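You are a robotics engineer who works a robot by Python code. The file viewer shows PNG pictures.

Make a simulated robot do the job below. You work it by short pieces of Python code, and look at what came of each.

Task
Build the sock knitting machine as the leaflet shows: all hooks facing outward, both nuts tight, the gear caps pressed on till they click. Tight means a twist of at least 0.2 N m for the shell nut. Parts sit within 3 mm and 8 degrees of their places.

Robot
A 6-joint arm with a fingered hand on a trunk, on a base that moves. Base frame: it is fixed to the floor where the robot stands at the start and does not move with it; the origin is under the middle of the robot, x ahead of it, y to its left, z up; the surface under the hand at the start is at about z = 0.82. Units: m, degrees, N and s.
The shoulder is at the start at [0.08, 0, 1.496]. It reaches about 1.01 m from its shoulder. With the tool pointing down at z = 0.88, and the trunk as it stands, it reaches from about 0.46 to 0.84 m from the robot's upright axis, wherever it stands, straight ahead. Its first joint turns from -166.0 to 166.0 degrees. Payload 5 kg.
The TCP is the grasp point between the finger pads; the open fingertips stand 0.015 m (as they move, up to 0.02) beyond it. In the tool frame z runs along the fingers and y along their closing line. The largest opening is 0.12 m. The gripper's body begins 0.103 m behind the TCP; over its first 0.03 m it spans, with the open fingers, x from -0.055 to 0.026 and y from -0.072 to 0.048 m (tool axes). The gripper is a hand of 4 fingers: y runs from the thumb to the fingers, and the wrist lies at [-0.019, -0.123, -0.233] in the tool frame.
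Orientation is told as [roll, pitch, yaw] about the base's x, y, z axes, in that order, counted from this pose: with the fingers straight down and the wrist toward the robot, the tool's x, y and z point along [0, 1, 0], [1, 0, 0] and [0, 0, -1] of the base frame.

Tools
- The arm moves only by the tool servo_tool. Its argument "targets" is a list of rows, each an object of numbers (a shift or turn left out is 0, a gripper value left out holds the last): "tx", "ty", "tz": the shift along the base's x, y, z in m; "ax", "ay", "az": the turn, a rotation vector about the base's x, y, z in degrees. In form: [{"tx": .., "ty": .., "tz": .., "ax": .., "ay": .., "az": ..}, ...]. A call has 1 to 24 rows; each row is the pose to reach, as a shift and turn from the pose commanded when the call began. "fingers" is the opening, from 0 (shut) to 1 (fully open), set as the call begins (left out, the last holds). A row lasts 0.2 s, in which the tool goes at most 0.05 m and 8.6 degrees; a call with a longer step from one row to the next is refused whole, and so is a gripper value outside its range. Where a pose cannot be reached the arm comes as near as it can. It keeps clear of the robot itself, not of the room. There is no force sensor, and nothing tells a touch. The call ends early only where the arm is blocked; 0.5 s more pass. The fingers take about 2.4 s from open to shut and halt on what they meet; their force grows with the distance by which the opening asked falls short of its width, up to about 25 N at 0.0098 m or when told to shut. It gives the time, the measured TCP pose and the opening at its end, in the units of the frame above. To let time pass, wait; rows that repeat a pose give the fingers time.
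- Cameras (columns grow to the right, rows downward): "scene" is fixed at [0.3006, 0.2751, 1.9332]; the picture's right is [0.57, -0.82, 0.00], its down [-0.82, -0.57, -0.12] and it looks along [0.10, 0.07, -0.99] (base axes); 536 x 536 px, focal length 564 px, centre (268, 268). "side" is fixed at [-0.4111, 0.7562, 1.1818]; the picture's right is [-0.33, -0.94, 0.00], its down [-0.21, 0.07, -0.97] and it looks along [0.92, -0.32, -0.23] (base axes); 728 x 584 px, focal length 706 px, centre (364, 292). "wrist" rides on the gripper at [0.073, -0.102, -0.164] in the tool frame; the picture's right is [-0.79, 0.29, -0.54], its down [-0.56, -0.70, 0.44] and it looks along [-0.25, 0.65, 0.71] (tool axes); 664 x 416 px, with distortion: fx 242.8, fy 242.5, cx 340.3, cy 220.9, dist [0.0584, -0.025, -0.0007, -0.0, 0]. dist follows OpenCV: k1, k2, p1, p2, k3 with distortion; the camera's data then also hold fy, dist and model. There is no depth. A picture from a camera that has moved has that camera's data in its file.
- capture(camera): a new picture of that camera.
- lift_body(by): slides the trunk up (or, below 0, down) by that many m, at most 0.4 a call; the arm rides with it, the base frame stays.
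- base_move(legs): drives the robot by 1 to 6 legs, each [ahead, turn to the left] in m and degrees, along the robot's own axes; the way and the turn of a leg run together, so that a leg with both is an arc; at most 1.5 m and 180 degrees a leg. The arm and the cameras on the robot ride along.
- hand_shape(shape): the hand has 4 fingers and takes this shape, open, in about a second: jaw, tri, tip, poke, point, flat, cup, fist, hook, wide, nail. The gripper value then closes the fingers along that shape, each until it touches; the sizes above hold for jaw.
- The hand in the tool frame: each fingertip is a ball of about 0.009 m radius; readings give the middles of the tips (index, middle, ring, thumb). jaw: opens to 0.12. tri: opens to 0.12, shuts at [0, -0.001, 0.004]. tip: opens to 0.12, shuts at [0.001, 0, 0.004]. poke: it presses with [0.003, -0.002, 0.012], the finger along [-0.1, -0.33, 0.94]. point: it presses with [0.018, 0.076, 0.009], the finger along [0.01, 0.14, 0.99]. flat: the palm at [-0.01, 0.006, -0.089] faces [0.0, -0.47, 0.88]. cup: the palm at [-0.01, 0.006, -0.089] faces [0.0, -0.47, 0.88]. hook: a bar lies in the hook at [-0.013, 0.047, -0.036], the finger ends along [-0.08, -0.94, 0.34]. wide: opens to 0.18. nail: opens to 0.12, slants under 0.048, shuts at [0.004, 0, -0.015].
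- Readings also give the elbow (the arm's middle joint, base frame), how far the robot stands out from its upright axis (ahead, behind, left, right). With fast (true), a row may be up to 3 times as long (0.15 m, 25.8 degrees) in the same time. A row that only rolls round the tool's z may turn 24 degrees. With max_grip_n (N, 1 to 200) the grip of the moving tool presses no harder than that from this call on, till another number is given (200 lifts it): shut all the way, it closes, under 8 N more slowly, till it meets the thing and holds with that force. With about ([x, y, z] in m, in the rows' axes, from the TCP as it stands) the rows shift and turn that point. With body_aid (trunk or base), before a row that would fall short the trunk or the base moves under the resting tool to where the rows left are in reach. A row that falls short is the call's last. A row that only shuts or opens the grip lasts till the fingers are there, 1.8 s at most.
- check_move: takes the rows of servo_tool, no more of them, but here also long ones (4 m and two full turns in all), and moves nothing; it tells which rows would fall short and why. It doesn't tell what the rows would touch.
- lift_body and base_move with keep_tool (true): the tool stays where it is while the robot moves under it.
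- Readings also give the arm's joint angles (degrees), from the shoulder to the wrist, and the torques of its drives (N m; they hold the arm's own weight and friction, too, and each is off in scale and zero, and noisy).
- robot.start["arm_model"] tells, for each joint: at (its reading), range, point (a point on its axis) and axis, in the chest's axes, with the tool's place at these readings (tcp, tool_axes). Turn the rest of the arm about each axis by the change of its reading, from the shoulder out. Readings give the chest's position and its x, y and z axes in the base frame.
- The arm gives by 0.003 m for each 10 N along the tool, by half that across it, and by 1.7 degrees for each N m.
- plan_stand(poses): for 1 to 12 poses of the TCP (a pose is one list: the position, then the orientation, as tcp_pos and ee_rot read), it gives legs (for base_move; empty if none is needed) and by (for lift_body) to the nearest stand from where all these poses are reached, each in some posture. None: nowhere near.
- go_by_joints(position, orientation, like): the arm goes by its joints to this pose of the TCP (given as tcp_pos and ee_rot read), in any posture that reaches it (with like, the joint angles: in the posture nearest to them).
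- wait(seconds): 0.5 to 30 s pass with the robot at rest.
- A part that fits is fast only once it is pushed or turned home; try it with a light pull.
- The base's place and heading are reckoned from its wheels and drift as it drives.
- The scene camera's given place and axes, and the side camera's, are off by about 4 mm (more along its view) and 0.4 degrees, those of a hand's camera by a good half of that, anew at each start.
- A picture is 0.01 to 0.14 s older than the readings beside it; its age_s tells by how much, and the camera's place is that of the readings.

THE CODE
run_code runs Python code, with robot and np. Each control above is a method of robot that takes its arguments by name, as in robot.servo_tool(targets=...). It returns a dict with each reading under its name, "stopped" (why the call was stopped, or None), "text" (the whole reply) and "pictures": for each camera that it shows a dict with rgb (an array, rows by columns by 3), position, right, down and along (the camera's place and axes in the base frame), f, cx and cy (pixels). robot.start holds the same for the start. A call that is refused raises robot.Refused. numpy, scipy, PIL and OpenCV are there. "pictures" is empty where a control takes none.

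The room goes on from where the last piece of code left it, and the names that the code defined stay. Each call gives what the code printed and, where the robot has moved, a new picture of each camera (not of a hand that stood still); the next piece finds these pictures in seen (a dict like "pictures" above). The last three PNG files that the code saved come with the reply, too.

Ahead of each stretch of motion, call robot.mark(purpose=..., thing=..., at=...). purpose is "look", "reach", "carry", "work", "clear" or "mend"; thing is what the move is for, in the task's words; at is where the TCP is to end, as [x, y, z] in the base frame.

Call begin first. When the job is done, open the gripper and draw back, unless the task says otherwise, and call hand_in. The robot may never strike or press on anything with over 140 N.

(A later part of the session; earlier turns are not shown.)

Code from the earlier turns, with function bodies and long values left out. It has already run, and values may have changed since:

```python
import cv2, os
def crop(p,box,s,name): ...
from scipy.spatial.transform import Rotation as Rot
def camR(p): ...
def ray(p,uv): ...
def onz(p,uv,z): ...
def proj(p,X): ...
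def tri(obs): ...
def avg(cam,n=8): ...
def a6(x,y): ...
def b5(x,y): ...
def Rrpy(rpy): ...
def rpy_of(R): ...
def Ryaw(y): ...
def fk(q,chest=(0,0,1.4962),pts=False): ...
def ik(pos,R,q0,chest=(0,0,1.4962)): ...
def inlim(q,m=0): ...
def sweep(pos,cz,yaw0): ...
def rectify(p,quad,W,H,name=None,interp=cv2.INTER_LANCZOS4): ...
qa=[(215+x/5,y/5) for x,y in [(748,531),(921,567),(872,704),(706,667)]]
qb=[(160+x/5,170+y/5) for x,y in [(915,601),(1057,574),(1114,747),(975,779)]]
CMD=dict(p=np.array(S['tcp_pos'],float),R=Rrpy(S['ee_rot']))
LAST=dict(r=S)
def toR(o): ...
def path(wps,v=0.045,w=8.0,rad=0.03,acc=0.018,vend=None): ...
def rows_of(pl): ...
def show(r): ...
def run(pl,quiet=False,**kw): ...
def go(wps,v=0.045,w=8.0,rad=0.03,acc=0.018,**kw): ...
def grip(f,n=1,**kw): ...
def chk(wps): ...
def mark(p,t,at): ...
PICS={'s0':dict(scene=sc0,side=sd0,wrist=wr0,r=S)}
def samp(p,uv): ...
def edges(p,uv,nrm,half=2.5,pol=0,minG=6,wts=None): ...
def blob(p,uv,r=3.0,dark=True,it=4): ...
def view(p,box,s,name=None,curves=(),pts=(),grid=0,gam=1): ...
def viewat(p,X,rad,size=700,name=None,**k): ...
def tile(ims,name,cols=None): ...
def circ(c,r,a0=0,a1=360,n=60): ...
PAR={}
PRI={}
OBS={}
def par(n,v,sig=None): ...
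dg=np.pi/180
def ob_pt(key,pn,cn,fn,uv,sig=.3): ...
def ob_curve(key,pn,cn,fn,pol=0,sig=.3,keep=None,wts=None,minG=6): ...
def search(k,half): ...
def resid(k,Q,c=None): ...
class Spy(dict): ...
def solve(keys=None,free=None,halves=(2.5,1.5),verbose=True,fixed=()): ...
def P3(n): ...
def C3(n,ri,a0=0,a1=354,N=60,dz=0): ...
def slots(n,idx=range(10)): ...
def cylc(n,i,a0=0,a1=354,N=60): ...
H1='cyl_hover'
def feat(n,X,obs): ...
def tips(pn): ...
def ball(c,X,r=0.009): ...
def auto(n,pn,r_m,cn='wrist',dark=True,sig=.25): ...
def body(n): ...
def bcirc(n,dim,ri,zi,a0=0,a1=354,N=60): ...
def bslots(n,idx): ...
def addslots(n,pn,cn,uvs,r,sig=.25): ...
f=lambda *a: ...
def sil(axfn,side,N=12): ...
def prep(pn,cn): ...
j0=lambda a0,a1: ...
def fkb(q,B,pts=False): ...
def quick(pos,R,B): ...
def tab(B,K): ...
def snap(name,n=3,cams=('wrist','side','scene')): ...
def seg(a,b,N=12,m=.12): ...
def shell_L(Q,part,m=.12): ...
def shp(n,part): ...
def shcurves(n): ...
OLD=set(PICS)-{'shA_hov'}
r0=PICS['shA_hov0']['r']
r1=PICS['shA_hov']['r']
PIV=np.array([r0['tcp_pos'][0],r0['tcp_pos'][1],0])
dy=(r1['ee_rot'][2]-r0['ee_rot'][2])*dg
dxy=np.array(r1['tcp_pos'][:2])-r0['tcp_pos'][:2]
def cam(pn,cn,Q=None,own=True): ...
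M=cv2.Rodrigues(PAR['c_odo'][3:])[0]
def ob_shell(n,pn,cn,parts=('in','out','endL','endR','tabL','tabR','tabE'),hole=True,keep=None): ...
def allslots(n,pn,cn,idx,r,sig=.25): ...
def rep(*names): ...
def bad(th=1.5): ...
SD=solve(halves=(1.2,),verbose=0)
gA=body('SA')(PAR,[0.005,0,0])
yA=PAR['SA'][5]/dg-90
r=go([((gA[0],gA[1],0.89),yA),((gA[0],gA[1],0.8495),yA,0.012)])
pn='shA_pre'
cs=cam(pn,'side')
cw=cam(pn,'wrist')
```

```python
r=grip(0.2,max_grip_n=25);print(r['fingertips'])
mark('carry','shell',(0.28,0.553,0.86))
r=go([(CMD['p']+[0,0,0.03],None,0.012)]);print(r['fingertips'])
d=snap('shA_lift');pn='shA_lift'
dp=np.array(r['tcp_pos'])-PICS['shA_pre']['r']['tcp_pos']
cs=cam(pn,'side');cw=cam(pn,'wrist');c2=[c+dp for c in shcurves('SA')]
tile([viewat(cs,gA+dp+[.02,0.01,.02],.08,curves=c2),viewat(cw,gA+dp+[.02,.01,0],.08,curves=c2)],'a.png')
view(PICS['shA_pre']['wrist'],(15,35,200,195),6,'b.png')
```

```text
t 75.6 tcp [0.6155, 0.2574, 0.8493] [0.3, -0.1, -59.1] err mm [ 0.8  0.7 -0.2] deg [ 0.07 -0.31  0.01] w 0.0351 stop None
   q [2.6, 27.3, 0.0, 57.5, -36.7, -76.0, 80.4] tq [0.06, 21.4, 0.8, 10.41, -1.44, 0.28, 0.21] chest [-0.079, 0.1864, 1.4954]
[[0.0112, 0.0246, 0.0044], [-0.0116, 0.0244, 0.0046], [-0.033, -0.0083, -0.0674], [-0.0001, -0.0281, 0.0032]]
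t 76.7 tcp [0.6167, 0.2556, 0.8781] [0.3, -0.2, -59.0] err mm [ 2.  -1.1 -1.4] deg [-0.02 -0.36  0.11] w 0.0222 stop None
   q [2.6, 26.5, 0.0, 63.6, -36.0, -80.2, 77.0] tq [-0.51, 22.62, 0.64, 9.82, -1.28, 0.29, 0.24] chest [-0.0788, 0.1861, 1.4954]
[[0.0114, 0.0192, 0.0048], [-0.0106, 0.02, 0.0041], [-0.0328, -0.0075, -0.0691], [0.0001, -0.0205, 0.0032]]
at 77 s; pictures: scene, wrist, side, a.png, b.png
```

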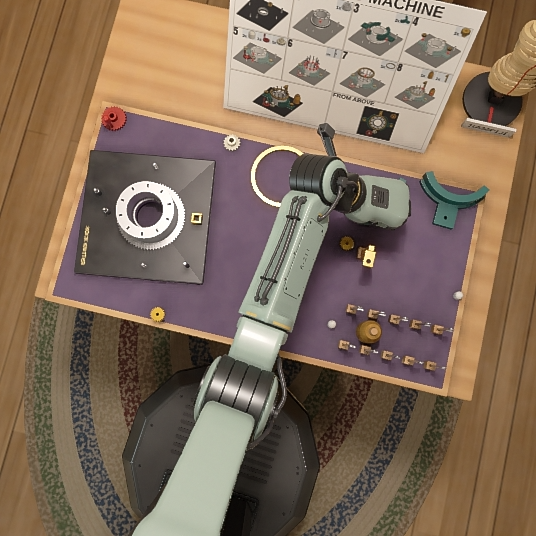

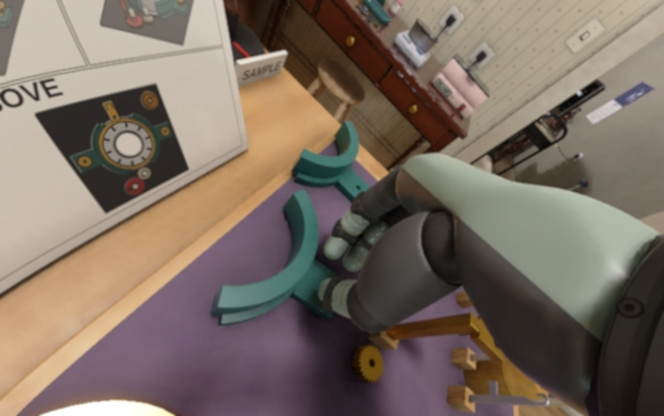

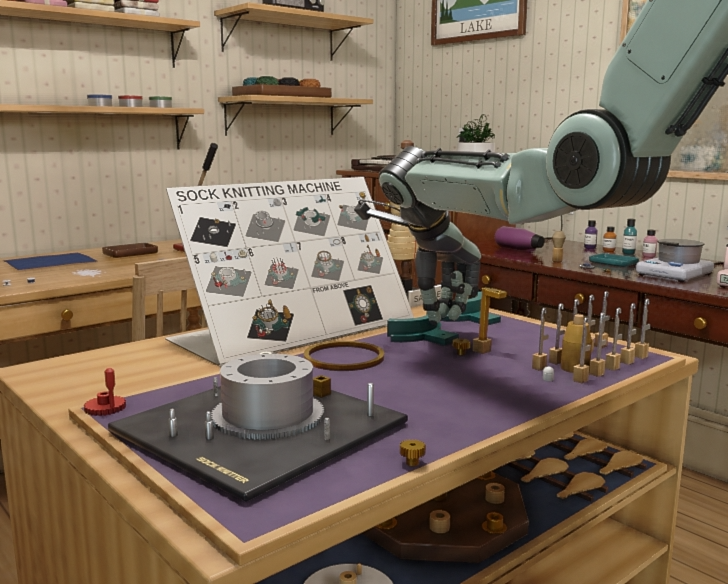

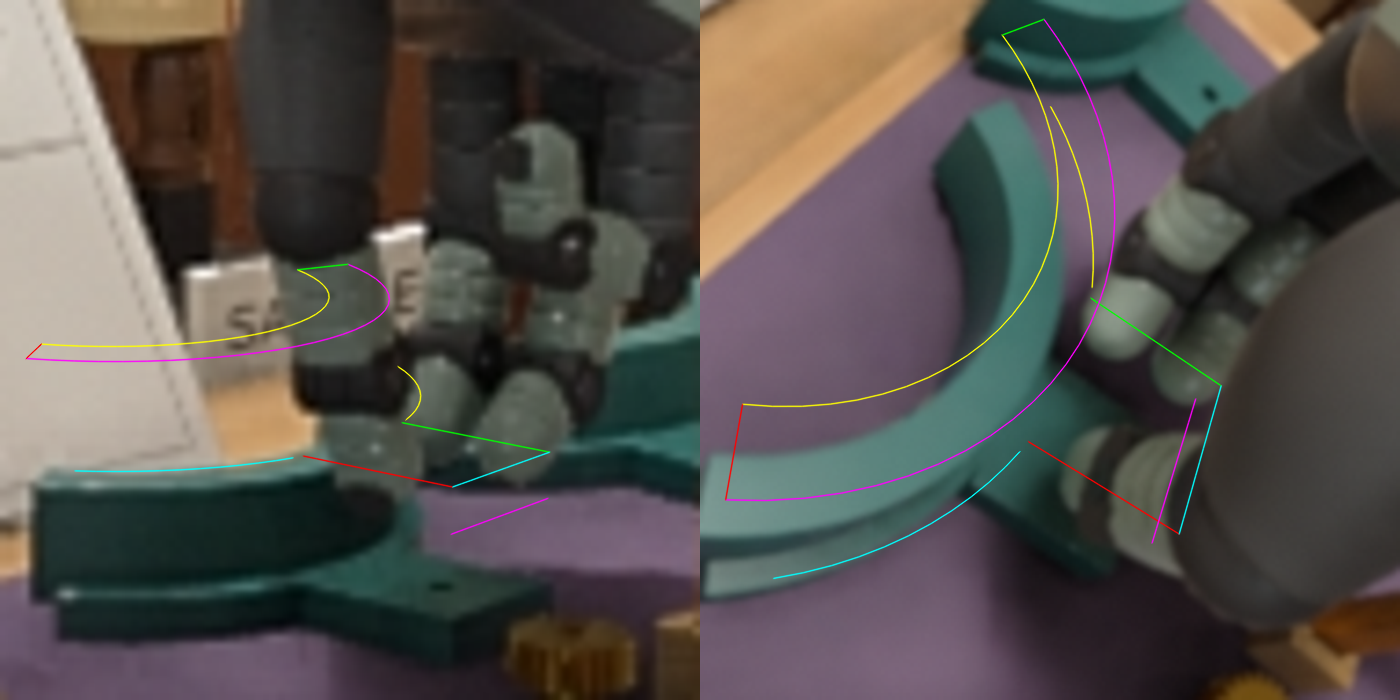

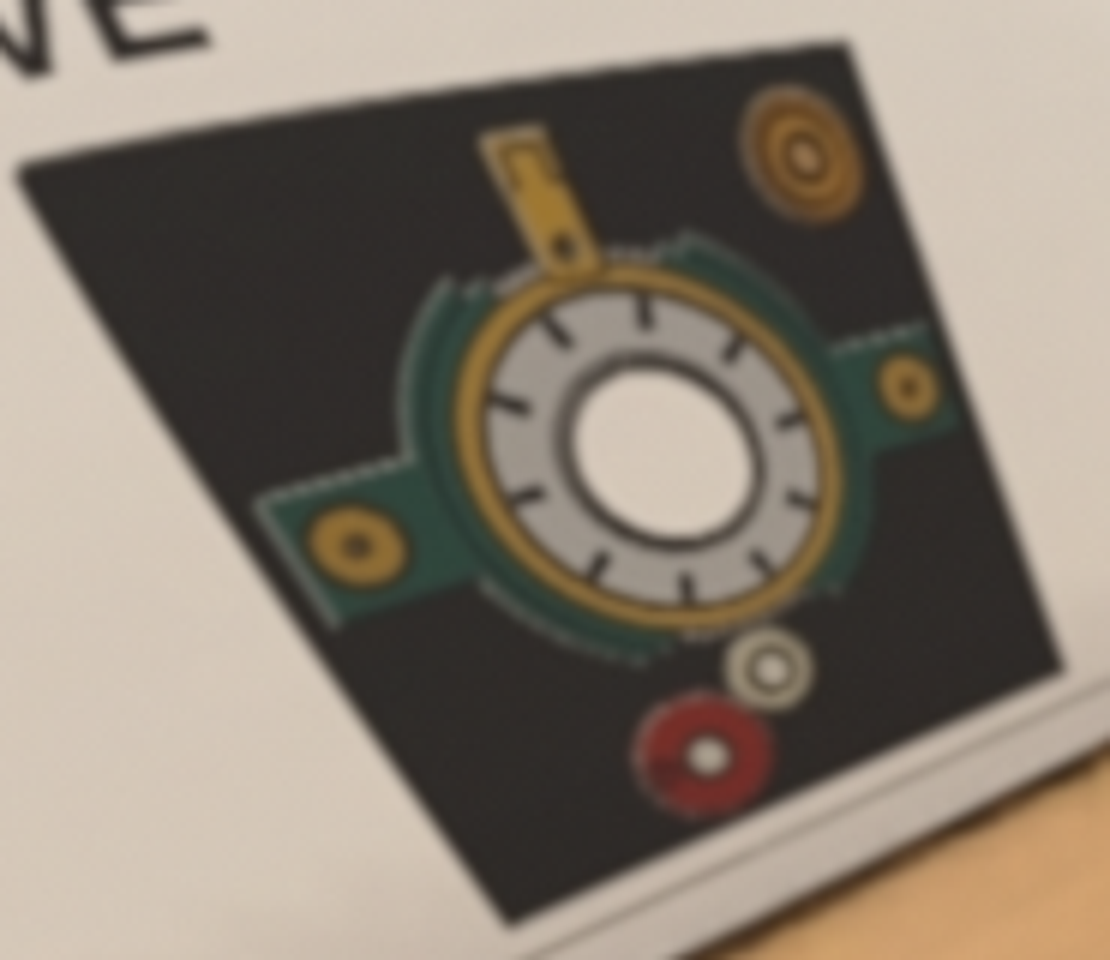

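```python
# leaflet square as a fixed reference: 4 corners, 4 edges
pre=PICS['shA_pre']['wrist'];prep('shA_pre','wrist');prep('shA_lift','wrist')
cq=[(15+x/6,35+y/6) for x,y in[(15,168),(848,40),(1066,668),(508,928)]]
LQ=np.array([tri([(cam('shA_pre','wrist'),cq[i]),(cam('s0','scene'),qa[i]),(cam('s0','side'),qb[i])])[0] for i in range(4)]);print(LQ)
par('LQ',LQ)
def lq(i): return lambda Q,c=None:seg(Q['LQ'].reshape(4,3)[i],Q['LQ'].reshape(4,3)[(i+1)%4],16,.06)
def ob_lq(pn,cn):
    for i in range(4): ob_curve('lq%d'%i,pn,cn,lq(i),sig=.25,minG=25)
for pn,cn in[('s0','scene'),('s0','side'),(H1,'wrist'),('cyl_pre','wrist'),('cyl_grip','wrist'),('cyl_lift','wrist'),('shA_hov0','wrist'),('shA_hov','wrist'),('shA_pre','wrist'),('shA_lift','wrist')]: ob_lq(pn,cn)
ob_shell('SA','shA_pre','wrist',('in','out','endL','endR'))
for pn in('shA_pre','shA_lift'):
    ob_shell('SB',pn,'wrist',('in','out','endL','endR'));print(auto('nutA',pn,.004))
    ob_curve('ring_out',pn,'wrist',C3('ring',4),pol=-1)
par('SA2',PAR['SA'],[1,1,1e-3,1e-4,1e-4,1]);ob_shell('SA2','shA_lift','wrist',('in','out','endL','endR'),hole=False)
SD=solve(halves=(3,2,1.2),verbose=0)
rep(*[n for n in PAR if n[:2] in('c_','w_')],'SA','SA2','SB','hub');bad()
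for pn in PICS:
    if 'w_'+pn in PAR and 'cmd' in PICS[pn]:
        a=cam(pn,'wrist');b=cam(pn,'wrist',own=False);r=PICS[pn]['r'];tcp=np.array(r['tcp_pos'])
        true=a['position']+camR(a).T@(camR(b)@(tcp-b['position']))
        print(pn,'true-read',np.round((true-tcp)*1e3,1),'read-cmd',np.round((tcp-PICS[pn]['cmd'][0])*1e3,1),'true-cmd',np.round((true-PICS[pn]['cmd'][0])*1e3,1))
pn='shA_lift';cs=cam(pn,'side');cw=cam(pn,'wrist')
tile([viewat(cs,gA+[0,0,.02],.05,curves=[ball(cs,t) for t in tips(pn)]+shcurves('SA2'),gam=.7),viewat(cw,gA,.08,curves=[ball(cw,t) for t in tips(pn)]+shcurves('SA2'),gam=.7)],'a.png')
```

```text
[[0.7681 0.3795 0.8947]
 [0.7935 0.3169 0.8948]
 [0.7634 0.3041 0.8345]
 [0.7377 0.3672 0.8347]]
[-1.14 -0.33]
[-0.69  0.91]
c_scene [2.64 0.64 2.08] [ 0.38 -0.12  0.14]
c_side [1.39 3.31 0.09] [ 0.06  0.12 -0.07]
c_wrist [-0.06 -1.   -2.46] [-0.09 -0.1  -0.22]
w_cyl_hover [ 0.13  0.64 -0.5 ] [ 0.05  0.04 -0.1 ]
w_s0 [-0.18 -0.59  0.18] [ 0.05 -0.03  0.05]
w_cyl_pre [-0.   -0.33  0.2 ] [-0.06 -0.06  0.03]
w_cyl_grip [-0.08 -0.26  0.17] [-0.02 -0.04  0.06]
w_cyl_lift [-0.41  0.52  0.3 ] [ 0.01 -0.07 -0.06]
w_cyl_over [-0.05  0.62 -0.71] [-0.04  0.03 -0.01]
c_odo [-4.28  3.44  0.  ] [0.   0.   0.55]
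w_shA_hov0 [ 0.14 -0.17  0.05] [-0.05  0.07 -0.02]
w_shA_hov [-0.28 -0.17 -0.45] [-0.   -0.01  0.  ]
w_cyl_done [ 0.48 -0.61  0.13] [0.03 0.05 0.01]
w_shA_pre [0.12 0.43 0.12] [-0.03  0.01 -0.04]
w_shA_lift [ 0.13 -0.21  0.36] [ 0.03 -0.    0.04]
SA [ 0.6103  0.2549  0.8446  0.     -0.      0.5398] [1.1 1.1 1.  0.1 0.1 2.4]
SA2 [ 0.6091  0.2532  0.8441  0.     -0.      0.4999] [1.1 1.1 0.9 0.1 0.1 3. ]
SB [ 0.6916  0.1278  0.8441 -0.     -0.      0.3335] [1.3 1.2 1.  0.1 0.1 2.6]
hub [0.3615 0.6016 0.8602 0.0283 0.032 ] [1.  1.  1.3 0.1 0.1]
{'cylHslots cyl_over wrist': (0.39, 8), 'cylHslots cyl_over scene': (0.74, 4), 'cylHsl cyl_over side': (0.48, 9), 'cylHj cyl_over wrist': (0.71, 6), 'SBendR cyl_pre wrist': (0.78, 3), 'SBendR shA_hov wrist': (0.63, 4), 'lq3 cyl_pre wrist': (0.75, 2), 'lq3 cyl_grip wrist': (0.71, 2), 'SBendL shA_pre wrist': (0.62, 3)}
cyl_hover true-read [-0.7 -0.   0.3] read-cmd [ 1.  -0.7  1. ] true-cmd [ 0.3 -0.7  1.3]
cyl_pre true-read [ 0.2  0.1 -0.2] read-cmd [-0.6 -1.5  1.1] true-cmd [-0.4 -1.4  0.9]
cyl_grip true-read [ 0.3  0.1 -0.2] read-cmd [-0.5 -1.3  0.8] true-cmd [-0.2 -1.2  0.6]
cyl_lift true-read [-0.2  0.3 -0.8] read-cmd [0.9 0.  0.2] true-cmd [ 0.7  0.3 -0.6]
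cyl_over true-read [-0.8 -0.7  0.2] read-cmd [ 1.5  1.6 -0.9] true-cmd [ 0.7  0.9 -0.7]
cyl_done true-read [0.8 0.2 0.6] read-cmd [0.1 0.1 0. ] true-cmd [0.9 0.3 0.6]
shA_hov0 true-read [-0.2 -0.3  0.2] read-cmd [1.2 0.3 0.8] true-cmd [1. 0. 1.]
shA_hov true-read [0.3 0.5 0.2] read-cmd [-5.4  6.2  0.4] true-cmd [-5.1  6.7  0.6]
shA_pre true-read [-0.5 -0.  -0.2] read-cmd [-0.3 -0.2 -1.2] true-cmd [-0.9 -0.2 -1.4]
shA_lift true-read [ 0.3 -0.4 -0.1] read-cmd [ 2.  -1.1 -1.4] true-cmd [ 2.2 -1.5 -1.5]
at 77 s; pictures: a.png
```

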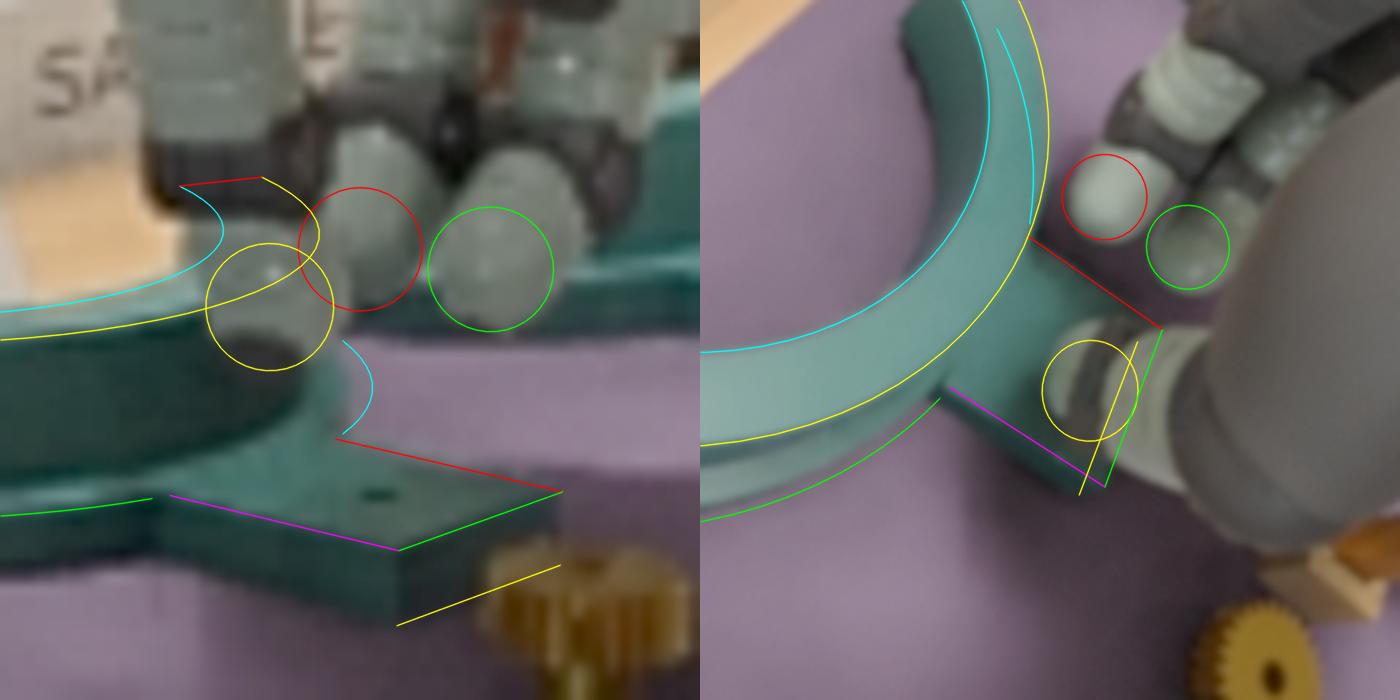

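```python
def Rtool(yaw,ax=0,ay=0): return Ryaw(yaw)@Rot.from_rotvec([ax,ay,0],degrees=True).as_matrix()
gA=body('SA2')(PAR,[0.006,0,0]);yA=PAR['SA2'][5]/dg-90;RA=Rtool(yA,-1.3)
mark('mend','shell',(gA[0],gA[1],0.846))
r=go([((gA[0],gA[1],0.868),RA,0.004),((gA[0],gA[1],0.8440),RA,0.005)],fingers=0.44);print(r['fingertips'])
d=snap('shA_pre2');pn='shA_pre2'
cs=cam(pn,'side');cw=cam(pn,'wrist')
tile([viewat(cs,gA+[0,0,.01],.05,curves=[ball(cs,t) for t in tips(pn)]+shcurves('SA2'),gam=.6),viewat(cw,gA,.06,curves=[ball(cw,t) for t in tips(pn)]+shcurves('SA2'),gam=.7)],'a.png')
print(tips(pn))
```

```text
t 78.7 tcp [0.6151, 0.2556, 0.8481] [0.6, -1.1, -61.4] err mm [ 0.7 -0.5  4.1] deg [ 0.46 -0.43 -0.03] w 0.0526 stop None
   q [2.2, 28.0, 0.0, 55.5, -37.9, -76.3, 83.7] tq [-0.26, 18.93, 0.65, 8.68, -0.99, -0.05, 0.05] chest [-0.0802, 0.1864, 1.4963]
[[0.0108, 0.0348, 0.0047], [-0.0111, 0.0351, 0.0053], [-0.0338, -0.0074, -0.066], [0.0, -0.0369, 0.0026]]
[[0.6413 0.2302 0.8442]
 [0.6223 0.2194 0.8434]
 [0.5807 0.2467 0.9136]
 [0.5975 0.288  0.8448]]
at 79 s; pictures: scene, wrist, side, a.png
```

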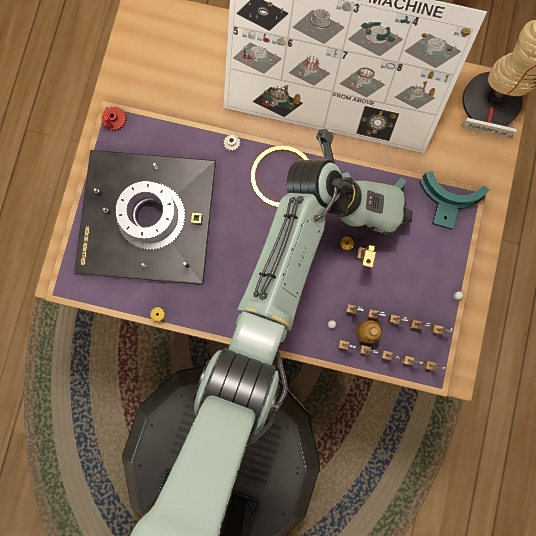

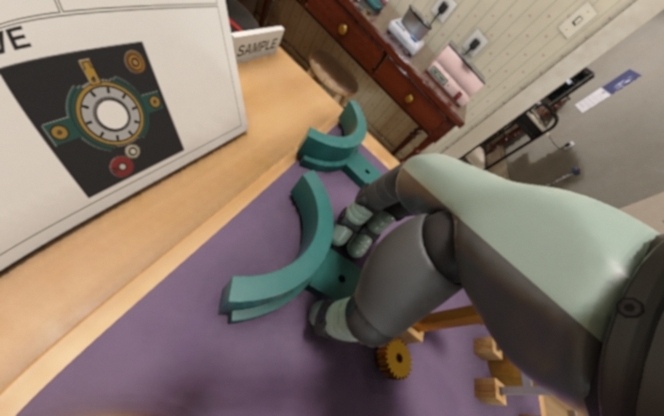

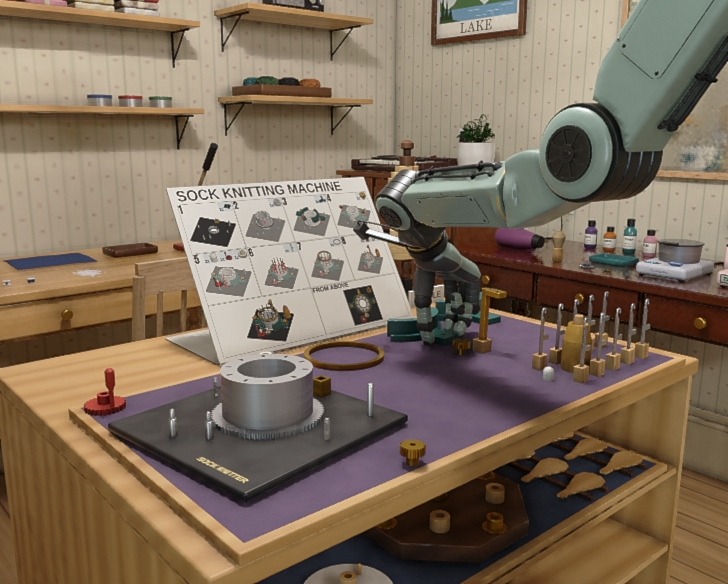

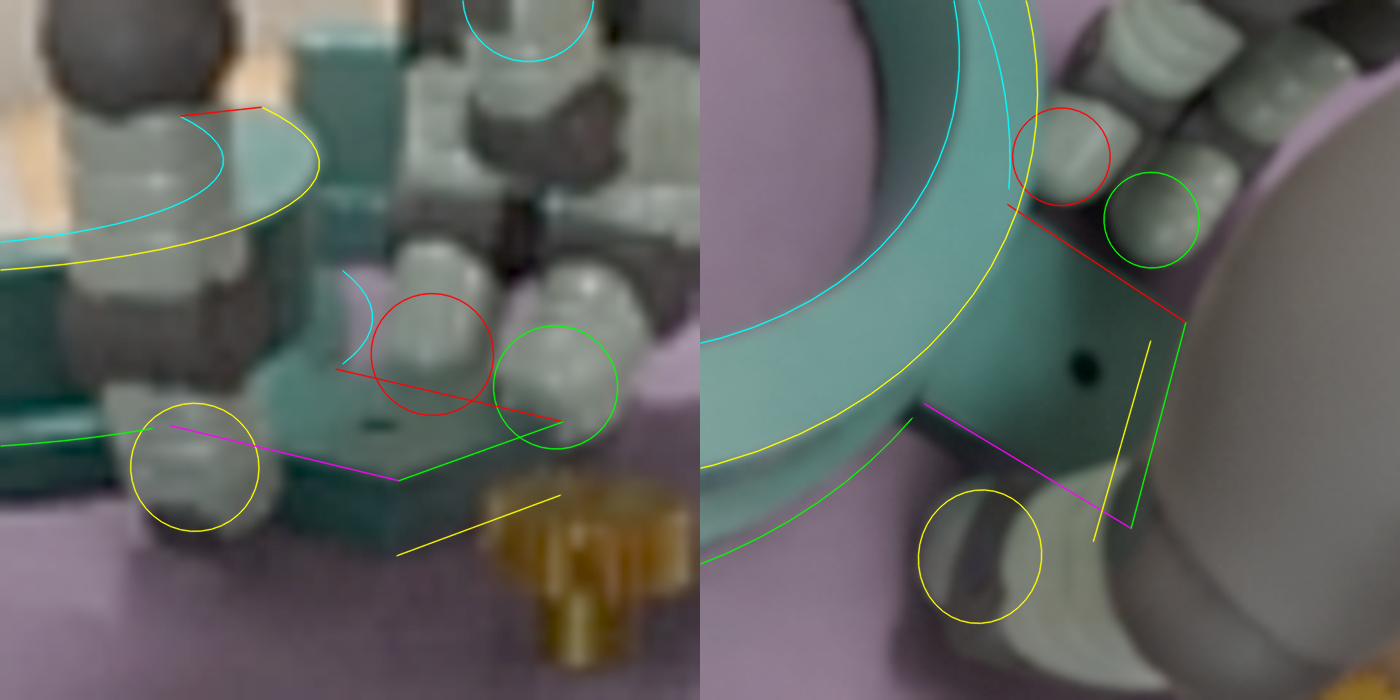

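```python
r=grip(0.2,max_grip_n=25);print(r['fingertips'])
d=snap('shA_grip2');pn='shA_grip2'
cs=cam(pn,'side');cw=cam(pn,'wrist')
tile([viewat(cs,gA+[0,0,.01],.05,curves=[ball(cs,t) for t in tips(pn)]+shcurves('SA2'),gam=.6),viewat(cw,gA,.06,curves=[ball(cw,t) for t in tips(pn)]+shcurves('SA2'),gam=.7)],'a.png')
print(tips(pn))
```

```text
t 80.2 tcp [0.6158, 0.2559, 0.8471] [0.3, -1.1, -61.4] err mm [ 1.4 -0.2  3.1] deg [ 0.32 -0.17 -0.04] w 0.0334 stop None
   q [2.1, 28.1, 0.0, 55.3, -37.9, -76.4, 83.7] tq [1.47, 19.75, 1.1, 7.87, -1.78, -0.1, 0.12] chest [-0.08, 0.1866, 1.4962]
[[0.0115, 0.0228, 0.0036], [-0.0108, 0.0231, 0.0046], [-0.0329, -0.0086, -0.0727], [-0.0005, -0.0302, 0.0031]]
[[0.6369 0.2413 0.844 ]
 [0.6174 0.2304 0.8429]
 [0.5818 0.2487 0.9194]
 [0.6009 0.2821 0.8434]]
at 80 s; pictures: scene, wrist, side, a.png
```

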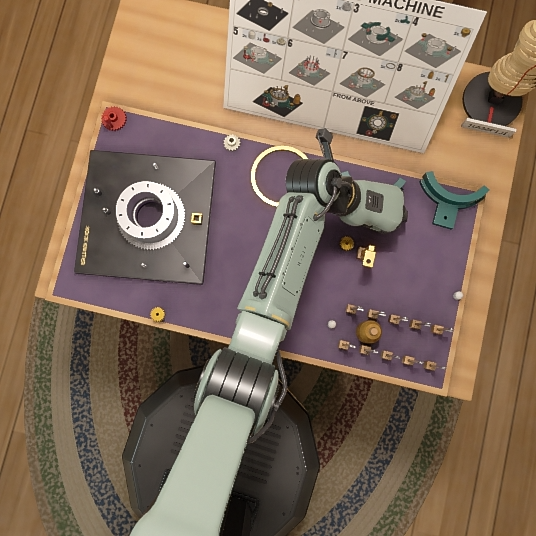

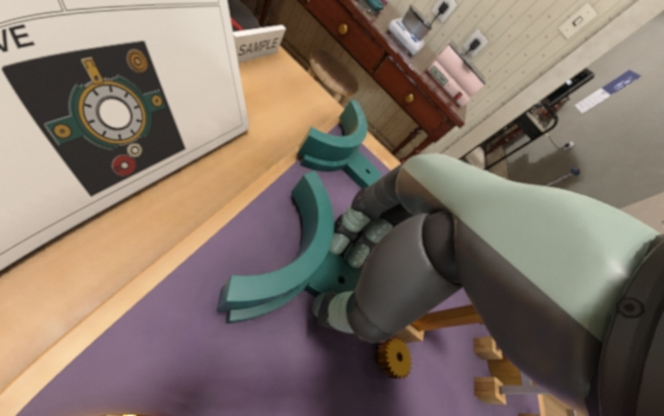

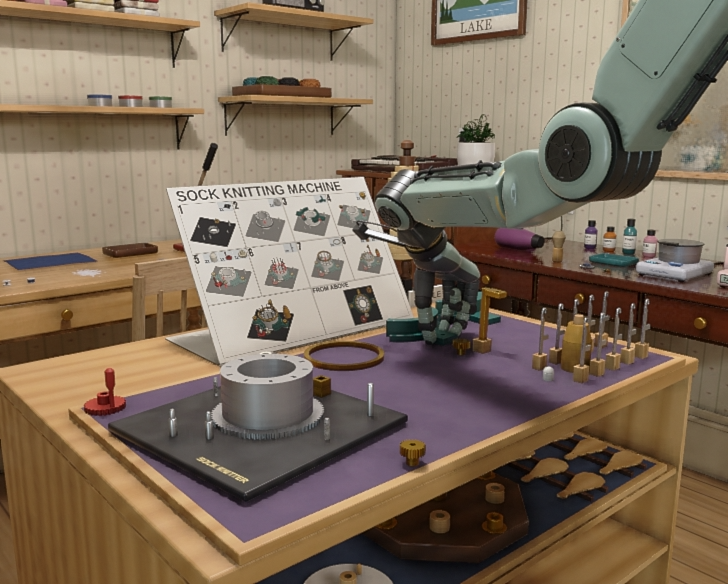

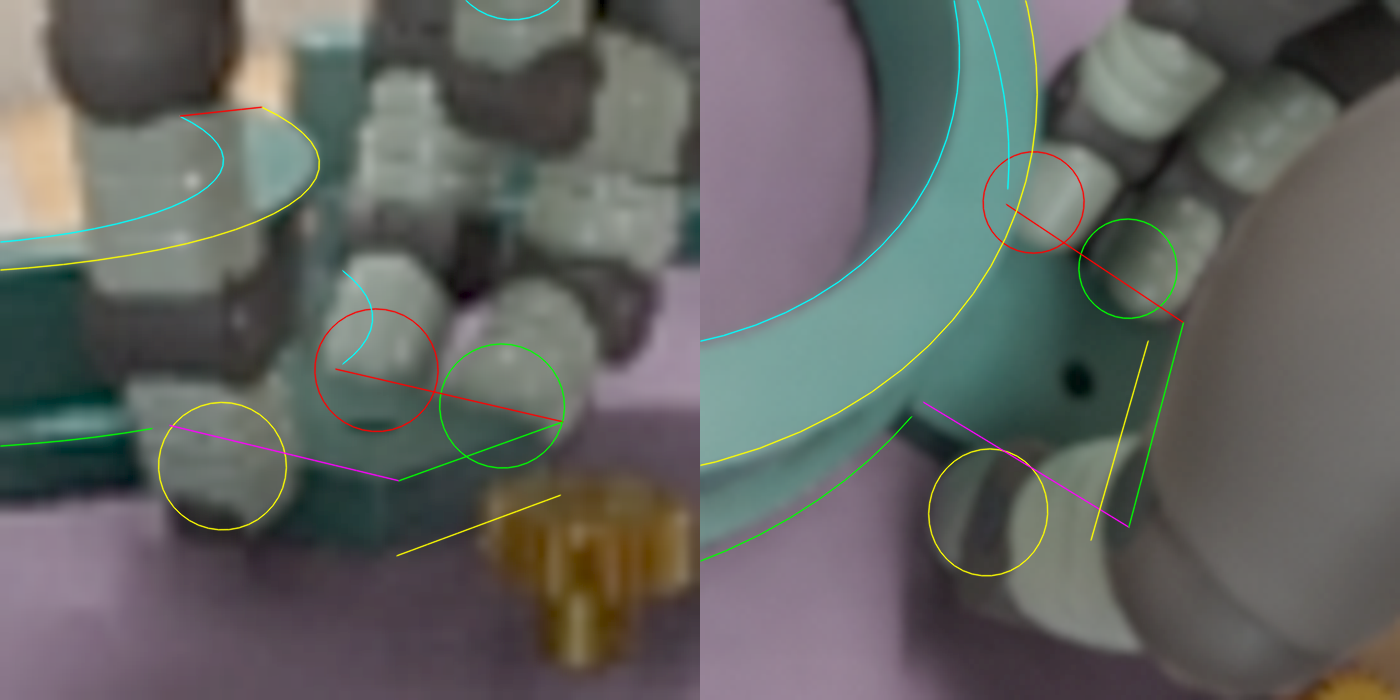

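```python
mark('carry','shell',(0.28,0.553,0.86))
r=go([((gA[0],gA[1],0.854),RA,0.002)]);print(r['fingertips'])
d=snap('shA_lift2');pn='shA_lift2'
cs=cam(pn,'side');cw=cam(pn,'wrist')
tile([viewat(cs,gA+[0.02,0.01,.01],.08,curves=[ball(cs,t) for t in tips(pn)]+shcurves('SA2'),gam=.6),viewat(cw,gA+[.02,.01,0],.08,curves=[ball(cw,t) for t in tips(pn)]+shcurves('SA2'),gam=.7)],'a.png')
print(tips(pn))
```

```text
t 81.5 tcp [0.6159, 0.2552, 0.8531] [0.1, -1.4, -61.3] err mm [ 1.5 -0.9 -0.9] deg [-0.04 -0.14  0.06] w 0.0332 stop None
   q [2.0, 27.9, 0.0, 56.6, -38.3, -77.5, 83.1] tq [-0.73, 23.51, 1.22, 10.57, -1.67, 0.21, 0.2] chest [-0.0791, 0.186, 1.4962]
[[0.0112, 0.0248, 0.0038], [-0.0108, 0.0231, 0.0046], [-0.0332, -0.0054, -0.0783], [-0.0011, -0.0287, 0.0027]]
[[0.6377 0.2388 0.8499]
 [0.6176 0.2297 0.849 ]
 [0.5831 0.2456 0.9312]
 [0.6012 0.2798 0.8497]]
at 82 s; pictures: scene, wrist, side, a.png
```

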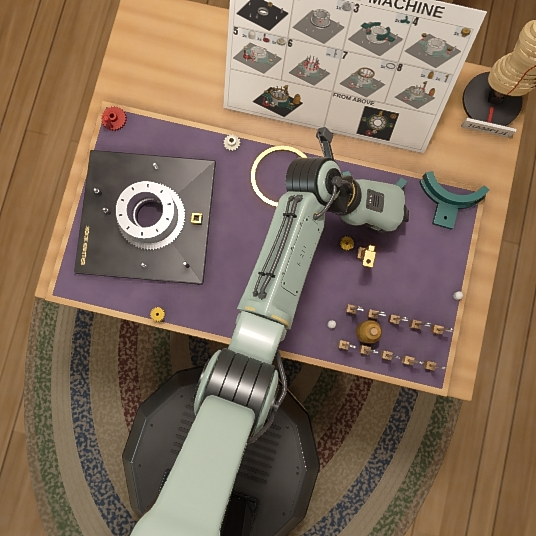

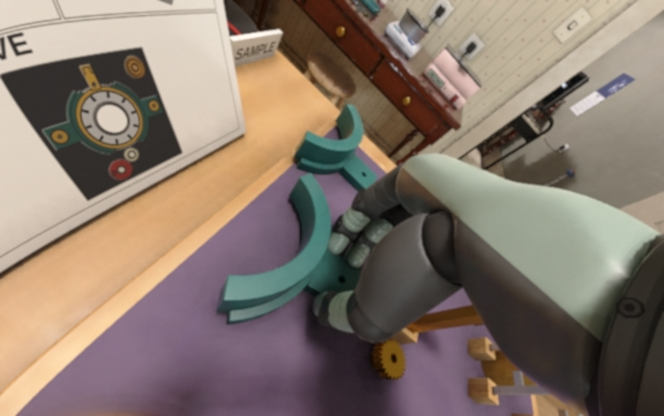

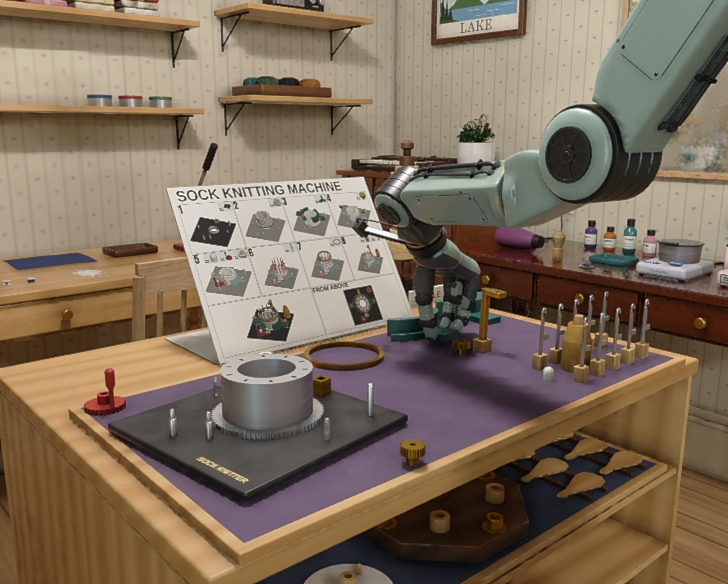

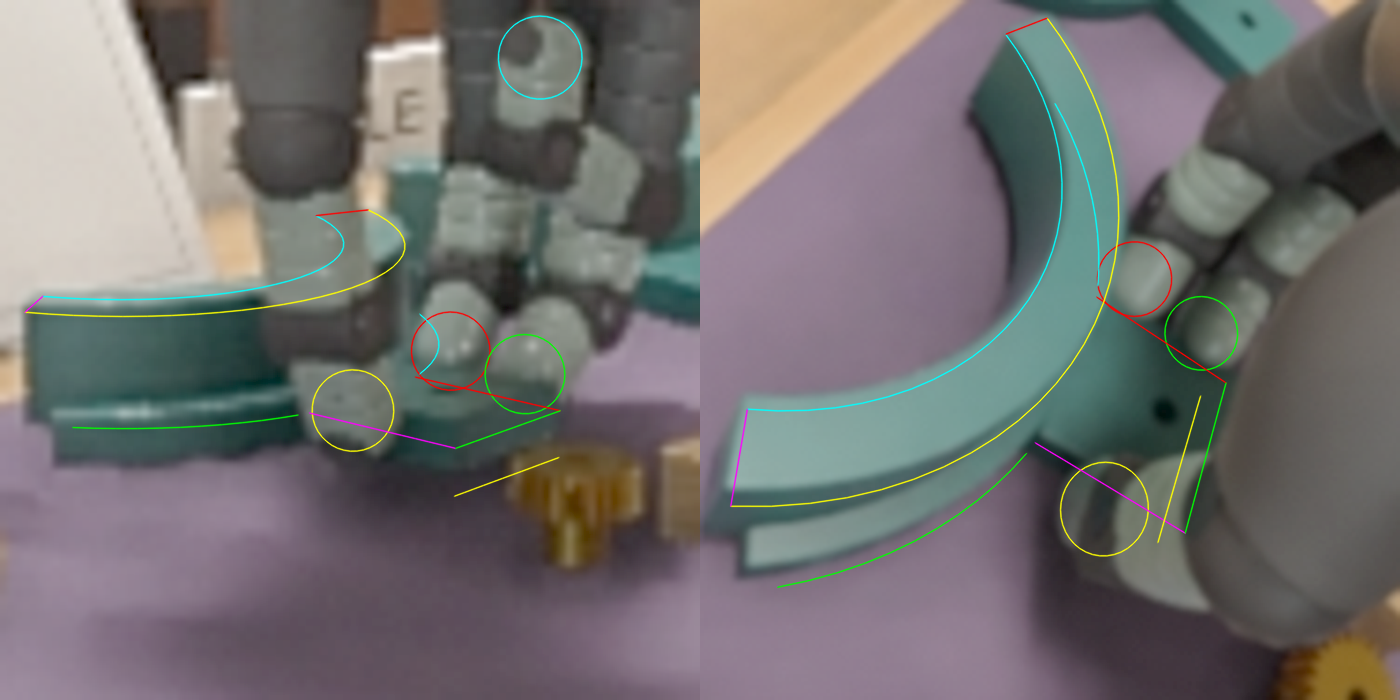

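```python
def fit_shell(n,pn,init,cams=('wrist',),half=(6,4,2.5,1.5),parts=('in','out','endL','endR')):
    par(n,init,[.02,.02,.02,.1,.1,.1])
    ob_shell(n,pn,'wrist',parts,hole=False)
    c=cam(pn,'wrist');u=proj(c,PAR[n][:3]);ob_pt(n+'hole',pn,'wrist',shp(n,'hole'),blob(c,blob(c,u,9),6.5),.25)
    solve(lambda k:k[0].startswith(n) and k[1]==pn,free=[n],halves=half,verbose=0)
    r=PICS[pn]['r'];Rt=Rrpy(r['ee_rot']);v=PAR[n]
    Rs=Rot.from_rotvec([v[3],v[4],0]).as_matrix()@Rot.from_rotvec([0,0,v[5]]).as_matrix()
    print(n,v[:3],v[3:]/dg,'hole in tool',np.round((v[:3]-r['tcp_pos'])@Rt*1e3,1),'pitch down',round(-np.degrees(np.arcsin(Rs[2,0])),1),'roll',round(np.degrees(np.arcsin(Rs[2,1])),1))
fit_shell('H1_','shA_lift2',PAR['SA2']+[0,0,.005,-.025,.04,0])
r=go([((gA[0],gA[1],0.866),RA,0.004)]);print(r['fingertips'])
d=snap('shA_lift3');pn='shA_lift3'
fit_shell('H2_',pn,PAR['H1_']+[0,0,.012,0,0,0])
cs=cam(pn,'side');cw=cam(pn,'wrist')
tile([viewat(cs,gA+[0.02,0.01,.02],.08,curves=shcurves('H2_'),gam=.6),viewat(cw,gA+[.02,.01,0.02],.08,curves=shcurves('H2_'),gam=.7)],'a.png')
```

```text
H1_ [0.6088 0.2531 0.8501] [-1.2358  3.9223 27.8623] hole in tool [-7.3 -1.7  2.9] pitch down 4.0 roll 0.7
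t 82.8 tcp [0.6152, 0.2545, 0.8667] [0.2, -1.4, -61.3] err mm [ 0.8 -1.6  0.7] deg [ 0.01 -0.22  0.06] w 0.0204 stop None
   q [2.0, 27.3, 0.0, 59.8, -38.0, -79.5, 81.5] tq [-0.56, 21.55, 1.1, 9.68, -1.38, 0.25, 0.21] chest [-0.0794, 0.1861, 1.4962]
[[0.011, 0.0201, 0.0052], [-0.0111, 0.0193, 0.0047], [-0.0332, -0.0084, -0.0695], [0.0001, -0.0186, 0.0029]]
H2_ [0.6081 0.2483 0.8548] [-5.2282  8.352  27.2956] hole in tool [-9.3  1.8 11.9] pitch down 9.8 roll -0.8
at 83 s; pictures: scene, wrist, side, a.png
```

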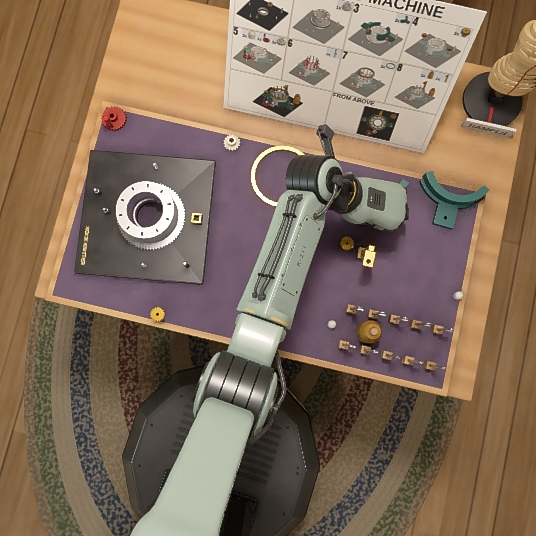

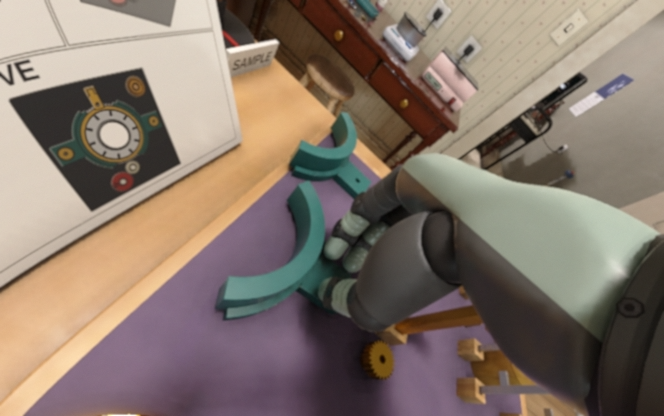

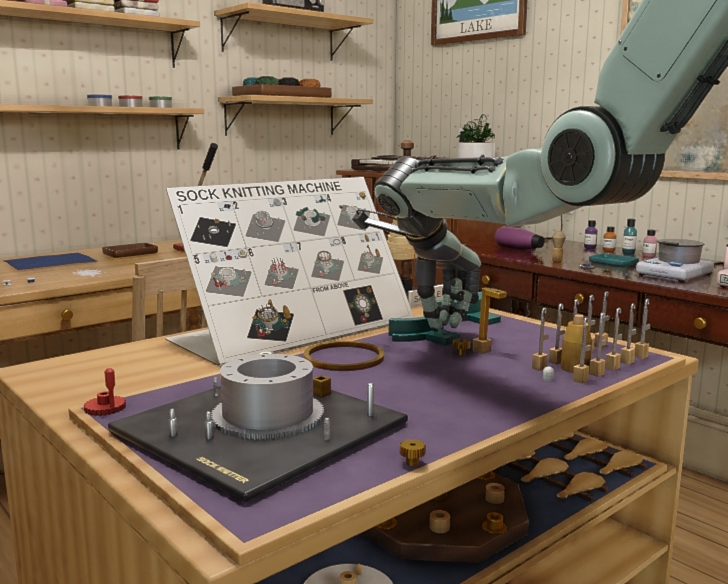

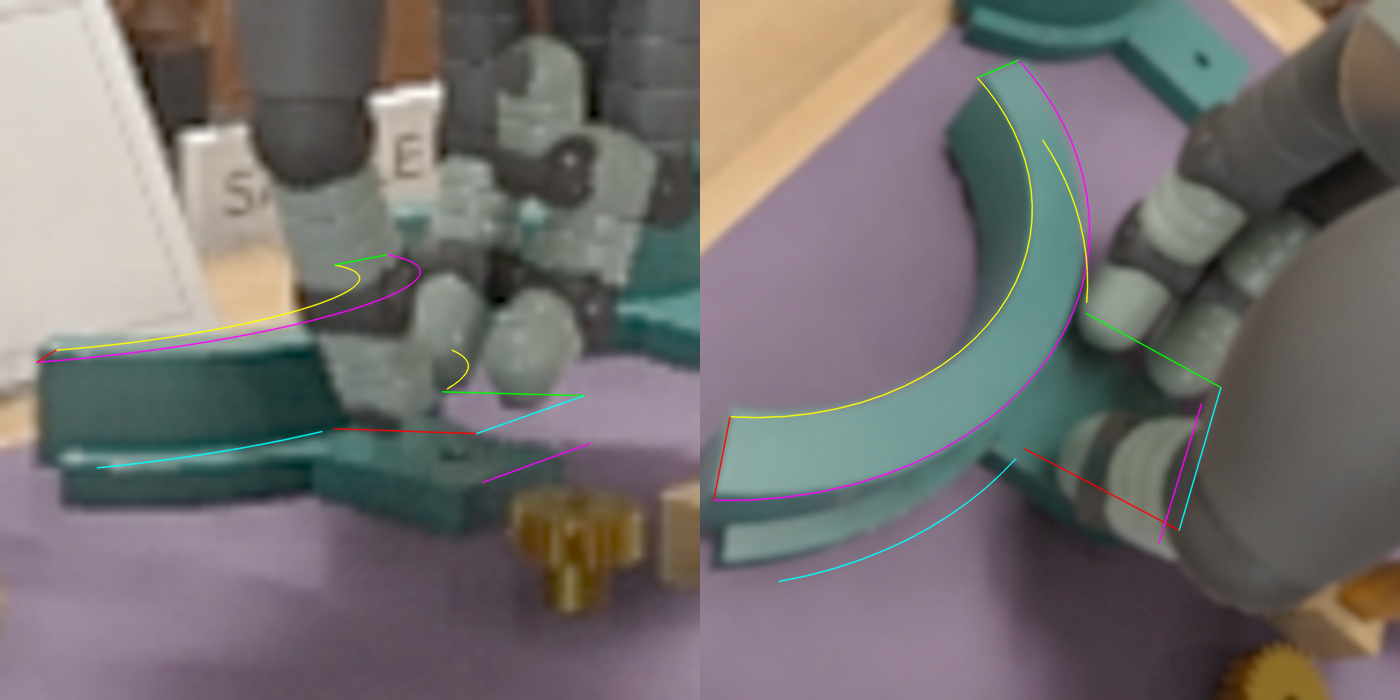

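```python
def drop(f):
    for k in[k for k in OBS if f(k)]: del OBS[k]
drop(lambda k:k[0][:3] in('H1_','H2_'))
pn='shA_lift3';prep(pn,'wrist')
par('SA3',PAR['SA2']+[-.001,-.001,0,0,0,-.02],[1,1,3e-4,1e-4,1e-4,1]);ob_shell('SA3',pn,'wrist',('in','out','endL','endR'),hole=False)
ob_lq(pn,'wrist');ob_shell('SB',pn,'wrist',('in','out','endL','endR'));print(auto('nutA',pn,.004))
SD=solve(lambda k:k[1]==pn,free=['SA3','w_'+pn],halves=(4,2.5,1.2),verbose=0);rep('SA3','w_'+pn);print(PAR['SA3'][5]/dg)
def chord(n,th=56):
    T=body(n);D=PAR['shd'][0];al=PAR['shd'][6]
    tb=np.array([D-.080*np.cos(th*dg),.080*np.sin(th*dg),0]);C=np.array([D-.07*np.cos(al),-.07*np.sin(al),0])
    y=(C-tb)/np.linalg.norm(C-tb);fm=C+y*.002;return T(PAR,(tb+fm)/2),PAR[n][5]/dg+np.degrees(np.arctan2(y[1],y[0])),np.linalg.norm(fm-tb),(tb+fm)/2
print(chord('SA3'))
cs=cam(pn,'side');cw=cam(pn,'wrist')
r=PICS[pn]['r'];Rt=Rrpy(r['ee_rot']);tp=np.array(r['tcp_pos'])
lines=[tp+np.array([[-.033,-.02,z],[-.033,.05,z]])@Rt.T for z in(-.02,-.03,-.04)]
tile([viewat(cs,gA+[0.02,0.01,.04],.08,curves=lines+shcurves('SA3'),gam=.6),viewat(cw,gA+[.02,.01,0.02],.08,curves=shcurves('SA3'),gam=.7)],'a.png')
```

```text
[-0.38 -0.94]
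SA3 [ 0.6096  0.2507  0.8442  0.     -0.      0.4639] [0.1 0.2 0.2 0.1 0.1 2.1]
w_shA_lift3 [-0.03  0.37 -0.32] [-0.04  0.04  0.01]
26.57764657753946
(array([0.6652, 0.2789, 0.8442]), np.float64(-56.4424979282334), np.float64(0.13309326042662212), array([0.0624, 0.0003, 0.    ]))
at 83 s; pictures: a.png
```

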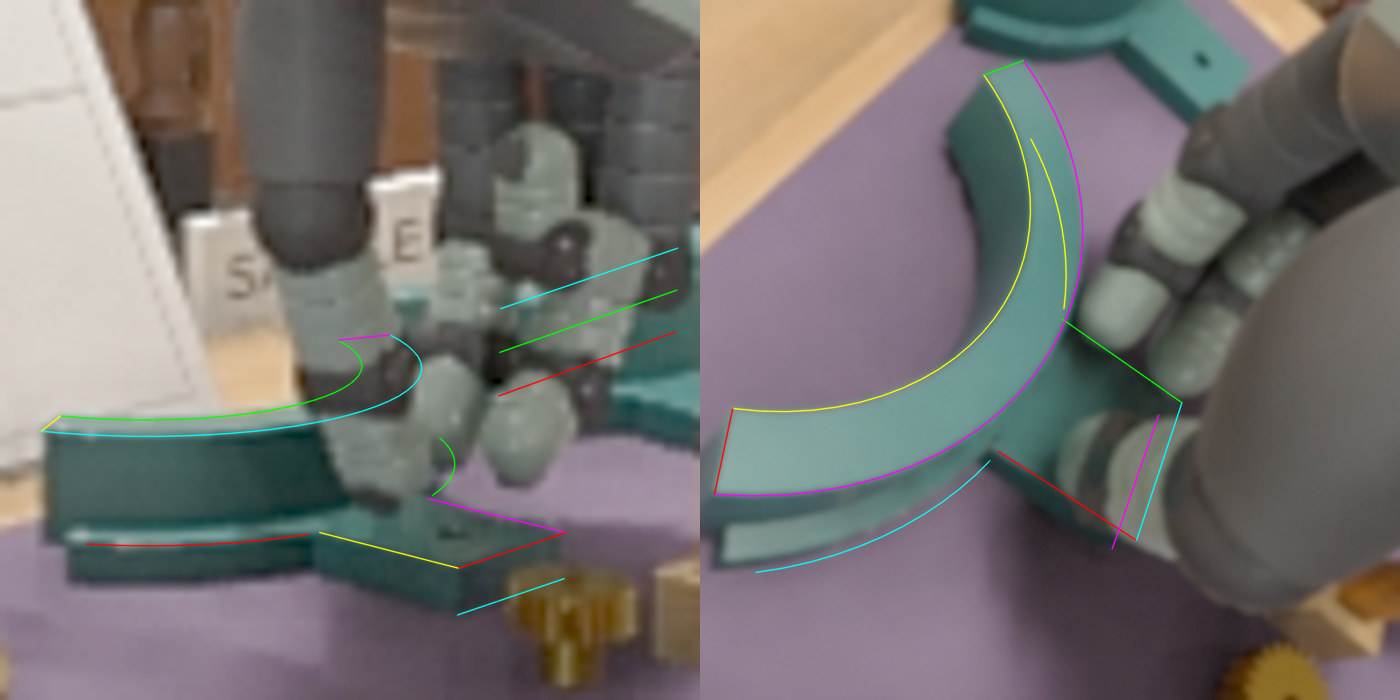

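```python
g,yA,_,_=chord('SA3')
mark('mend','shell',(g[0],g[1],0.8615))
wp=[((gA[0],gA[1],0.895),None,0.006),((g[0],g[1],0.895),yA,0.012),((g[0]-.0007,g[1]+.0005,0.8615),yA,0.008)]
chk(wp)
r=go(wp,fingers=1.0,rad=0.008);print(r['fingertips'])
d=snap('shA_pre3');pn='shA_pre3'
cs=cam(pn,'side');cw=cam(pn,'wrist')
tile([viewat(cs,g+[0,0,.02],.09,curves=[ball(cs,t) for t in tips(pn)]+shcurves('SA3'),gam=.6),viewat(cw,g+[0,0,0.02],.09,curves=[ball(cw,t) for t in tips(pn)]+shcurves('SA3'),gam=.7)],'a.png')
def toshell(n,X):
    v=PAR[n];R=Rot.from_rotvec([v[3],v[4],0]).as_matrix()@Rot.from_rotvec([0,0,v[5]]).as_matrix();return (np.array(X)-v[:3])@R
L=toshell('SA3',tips(pn));print(L,np.hypot(L[:,0]-.0985,L[:,1]),np.degrees(np.arctan2(L[:,1],.0985-L[:,0])))
```

```text
13 rows; every row is in reach
fingertips at the last pose, as now bent (base frame): [[0.685, 0.269, 0.856], [0.666, 0.257, 0.857], [0.633, 0.268, 0.931], [0.655, 0.295, 0.858]]
t 86.0 tcp [0.6657, 0.2787, 0.8615] [0.0, -0.1, -56.5] err mm [ 1.2 -0.7  0. ] deg [-0.08 -0.06 -0.06] w 0.1187 stop None
   q [2.1, 37.5, 0.0, 41.7, -37.5, -70.6, 82.0] tq [-0.24, 25.53, 1.09, 10.02, -1.22, 0.11, 0.11] chest [-0.0794, 0.1861, 1.4962]
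[[0.0106, 0.0684, 0.0047], [-0.0105, 0.0684, 0.0054], [-0.0334, -0.0095, -0.0651], [0.0009, -0.0693, 0.0022]]
[[ 0.0815 -0.0667  0.0128]
 [ 0.0605 -0.0692  0.0121]
 [ 0.0284  0.0054  0.0824]
 [ 0.0552  0.0688  0.015 ]] [0.0688 0.079  0.0703 0.0813] [-75.6743 -61.2568   4.4401  57.8483]
at 86 s; pictures: scene, wrist, side, a.png
```

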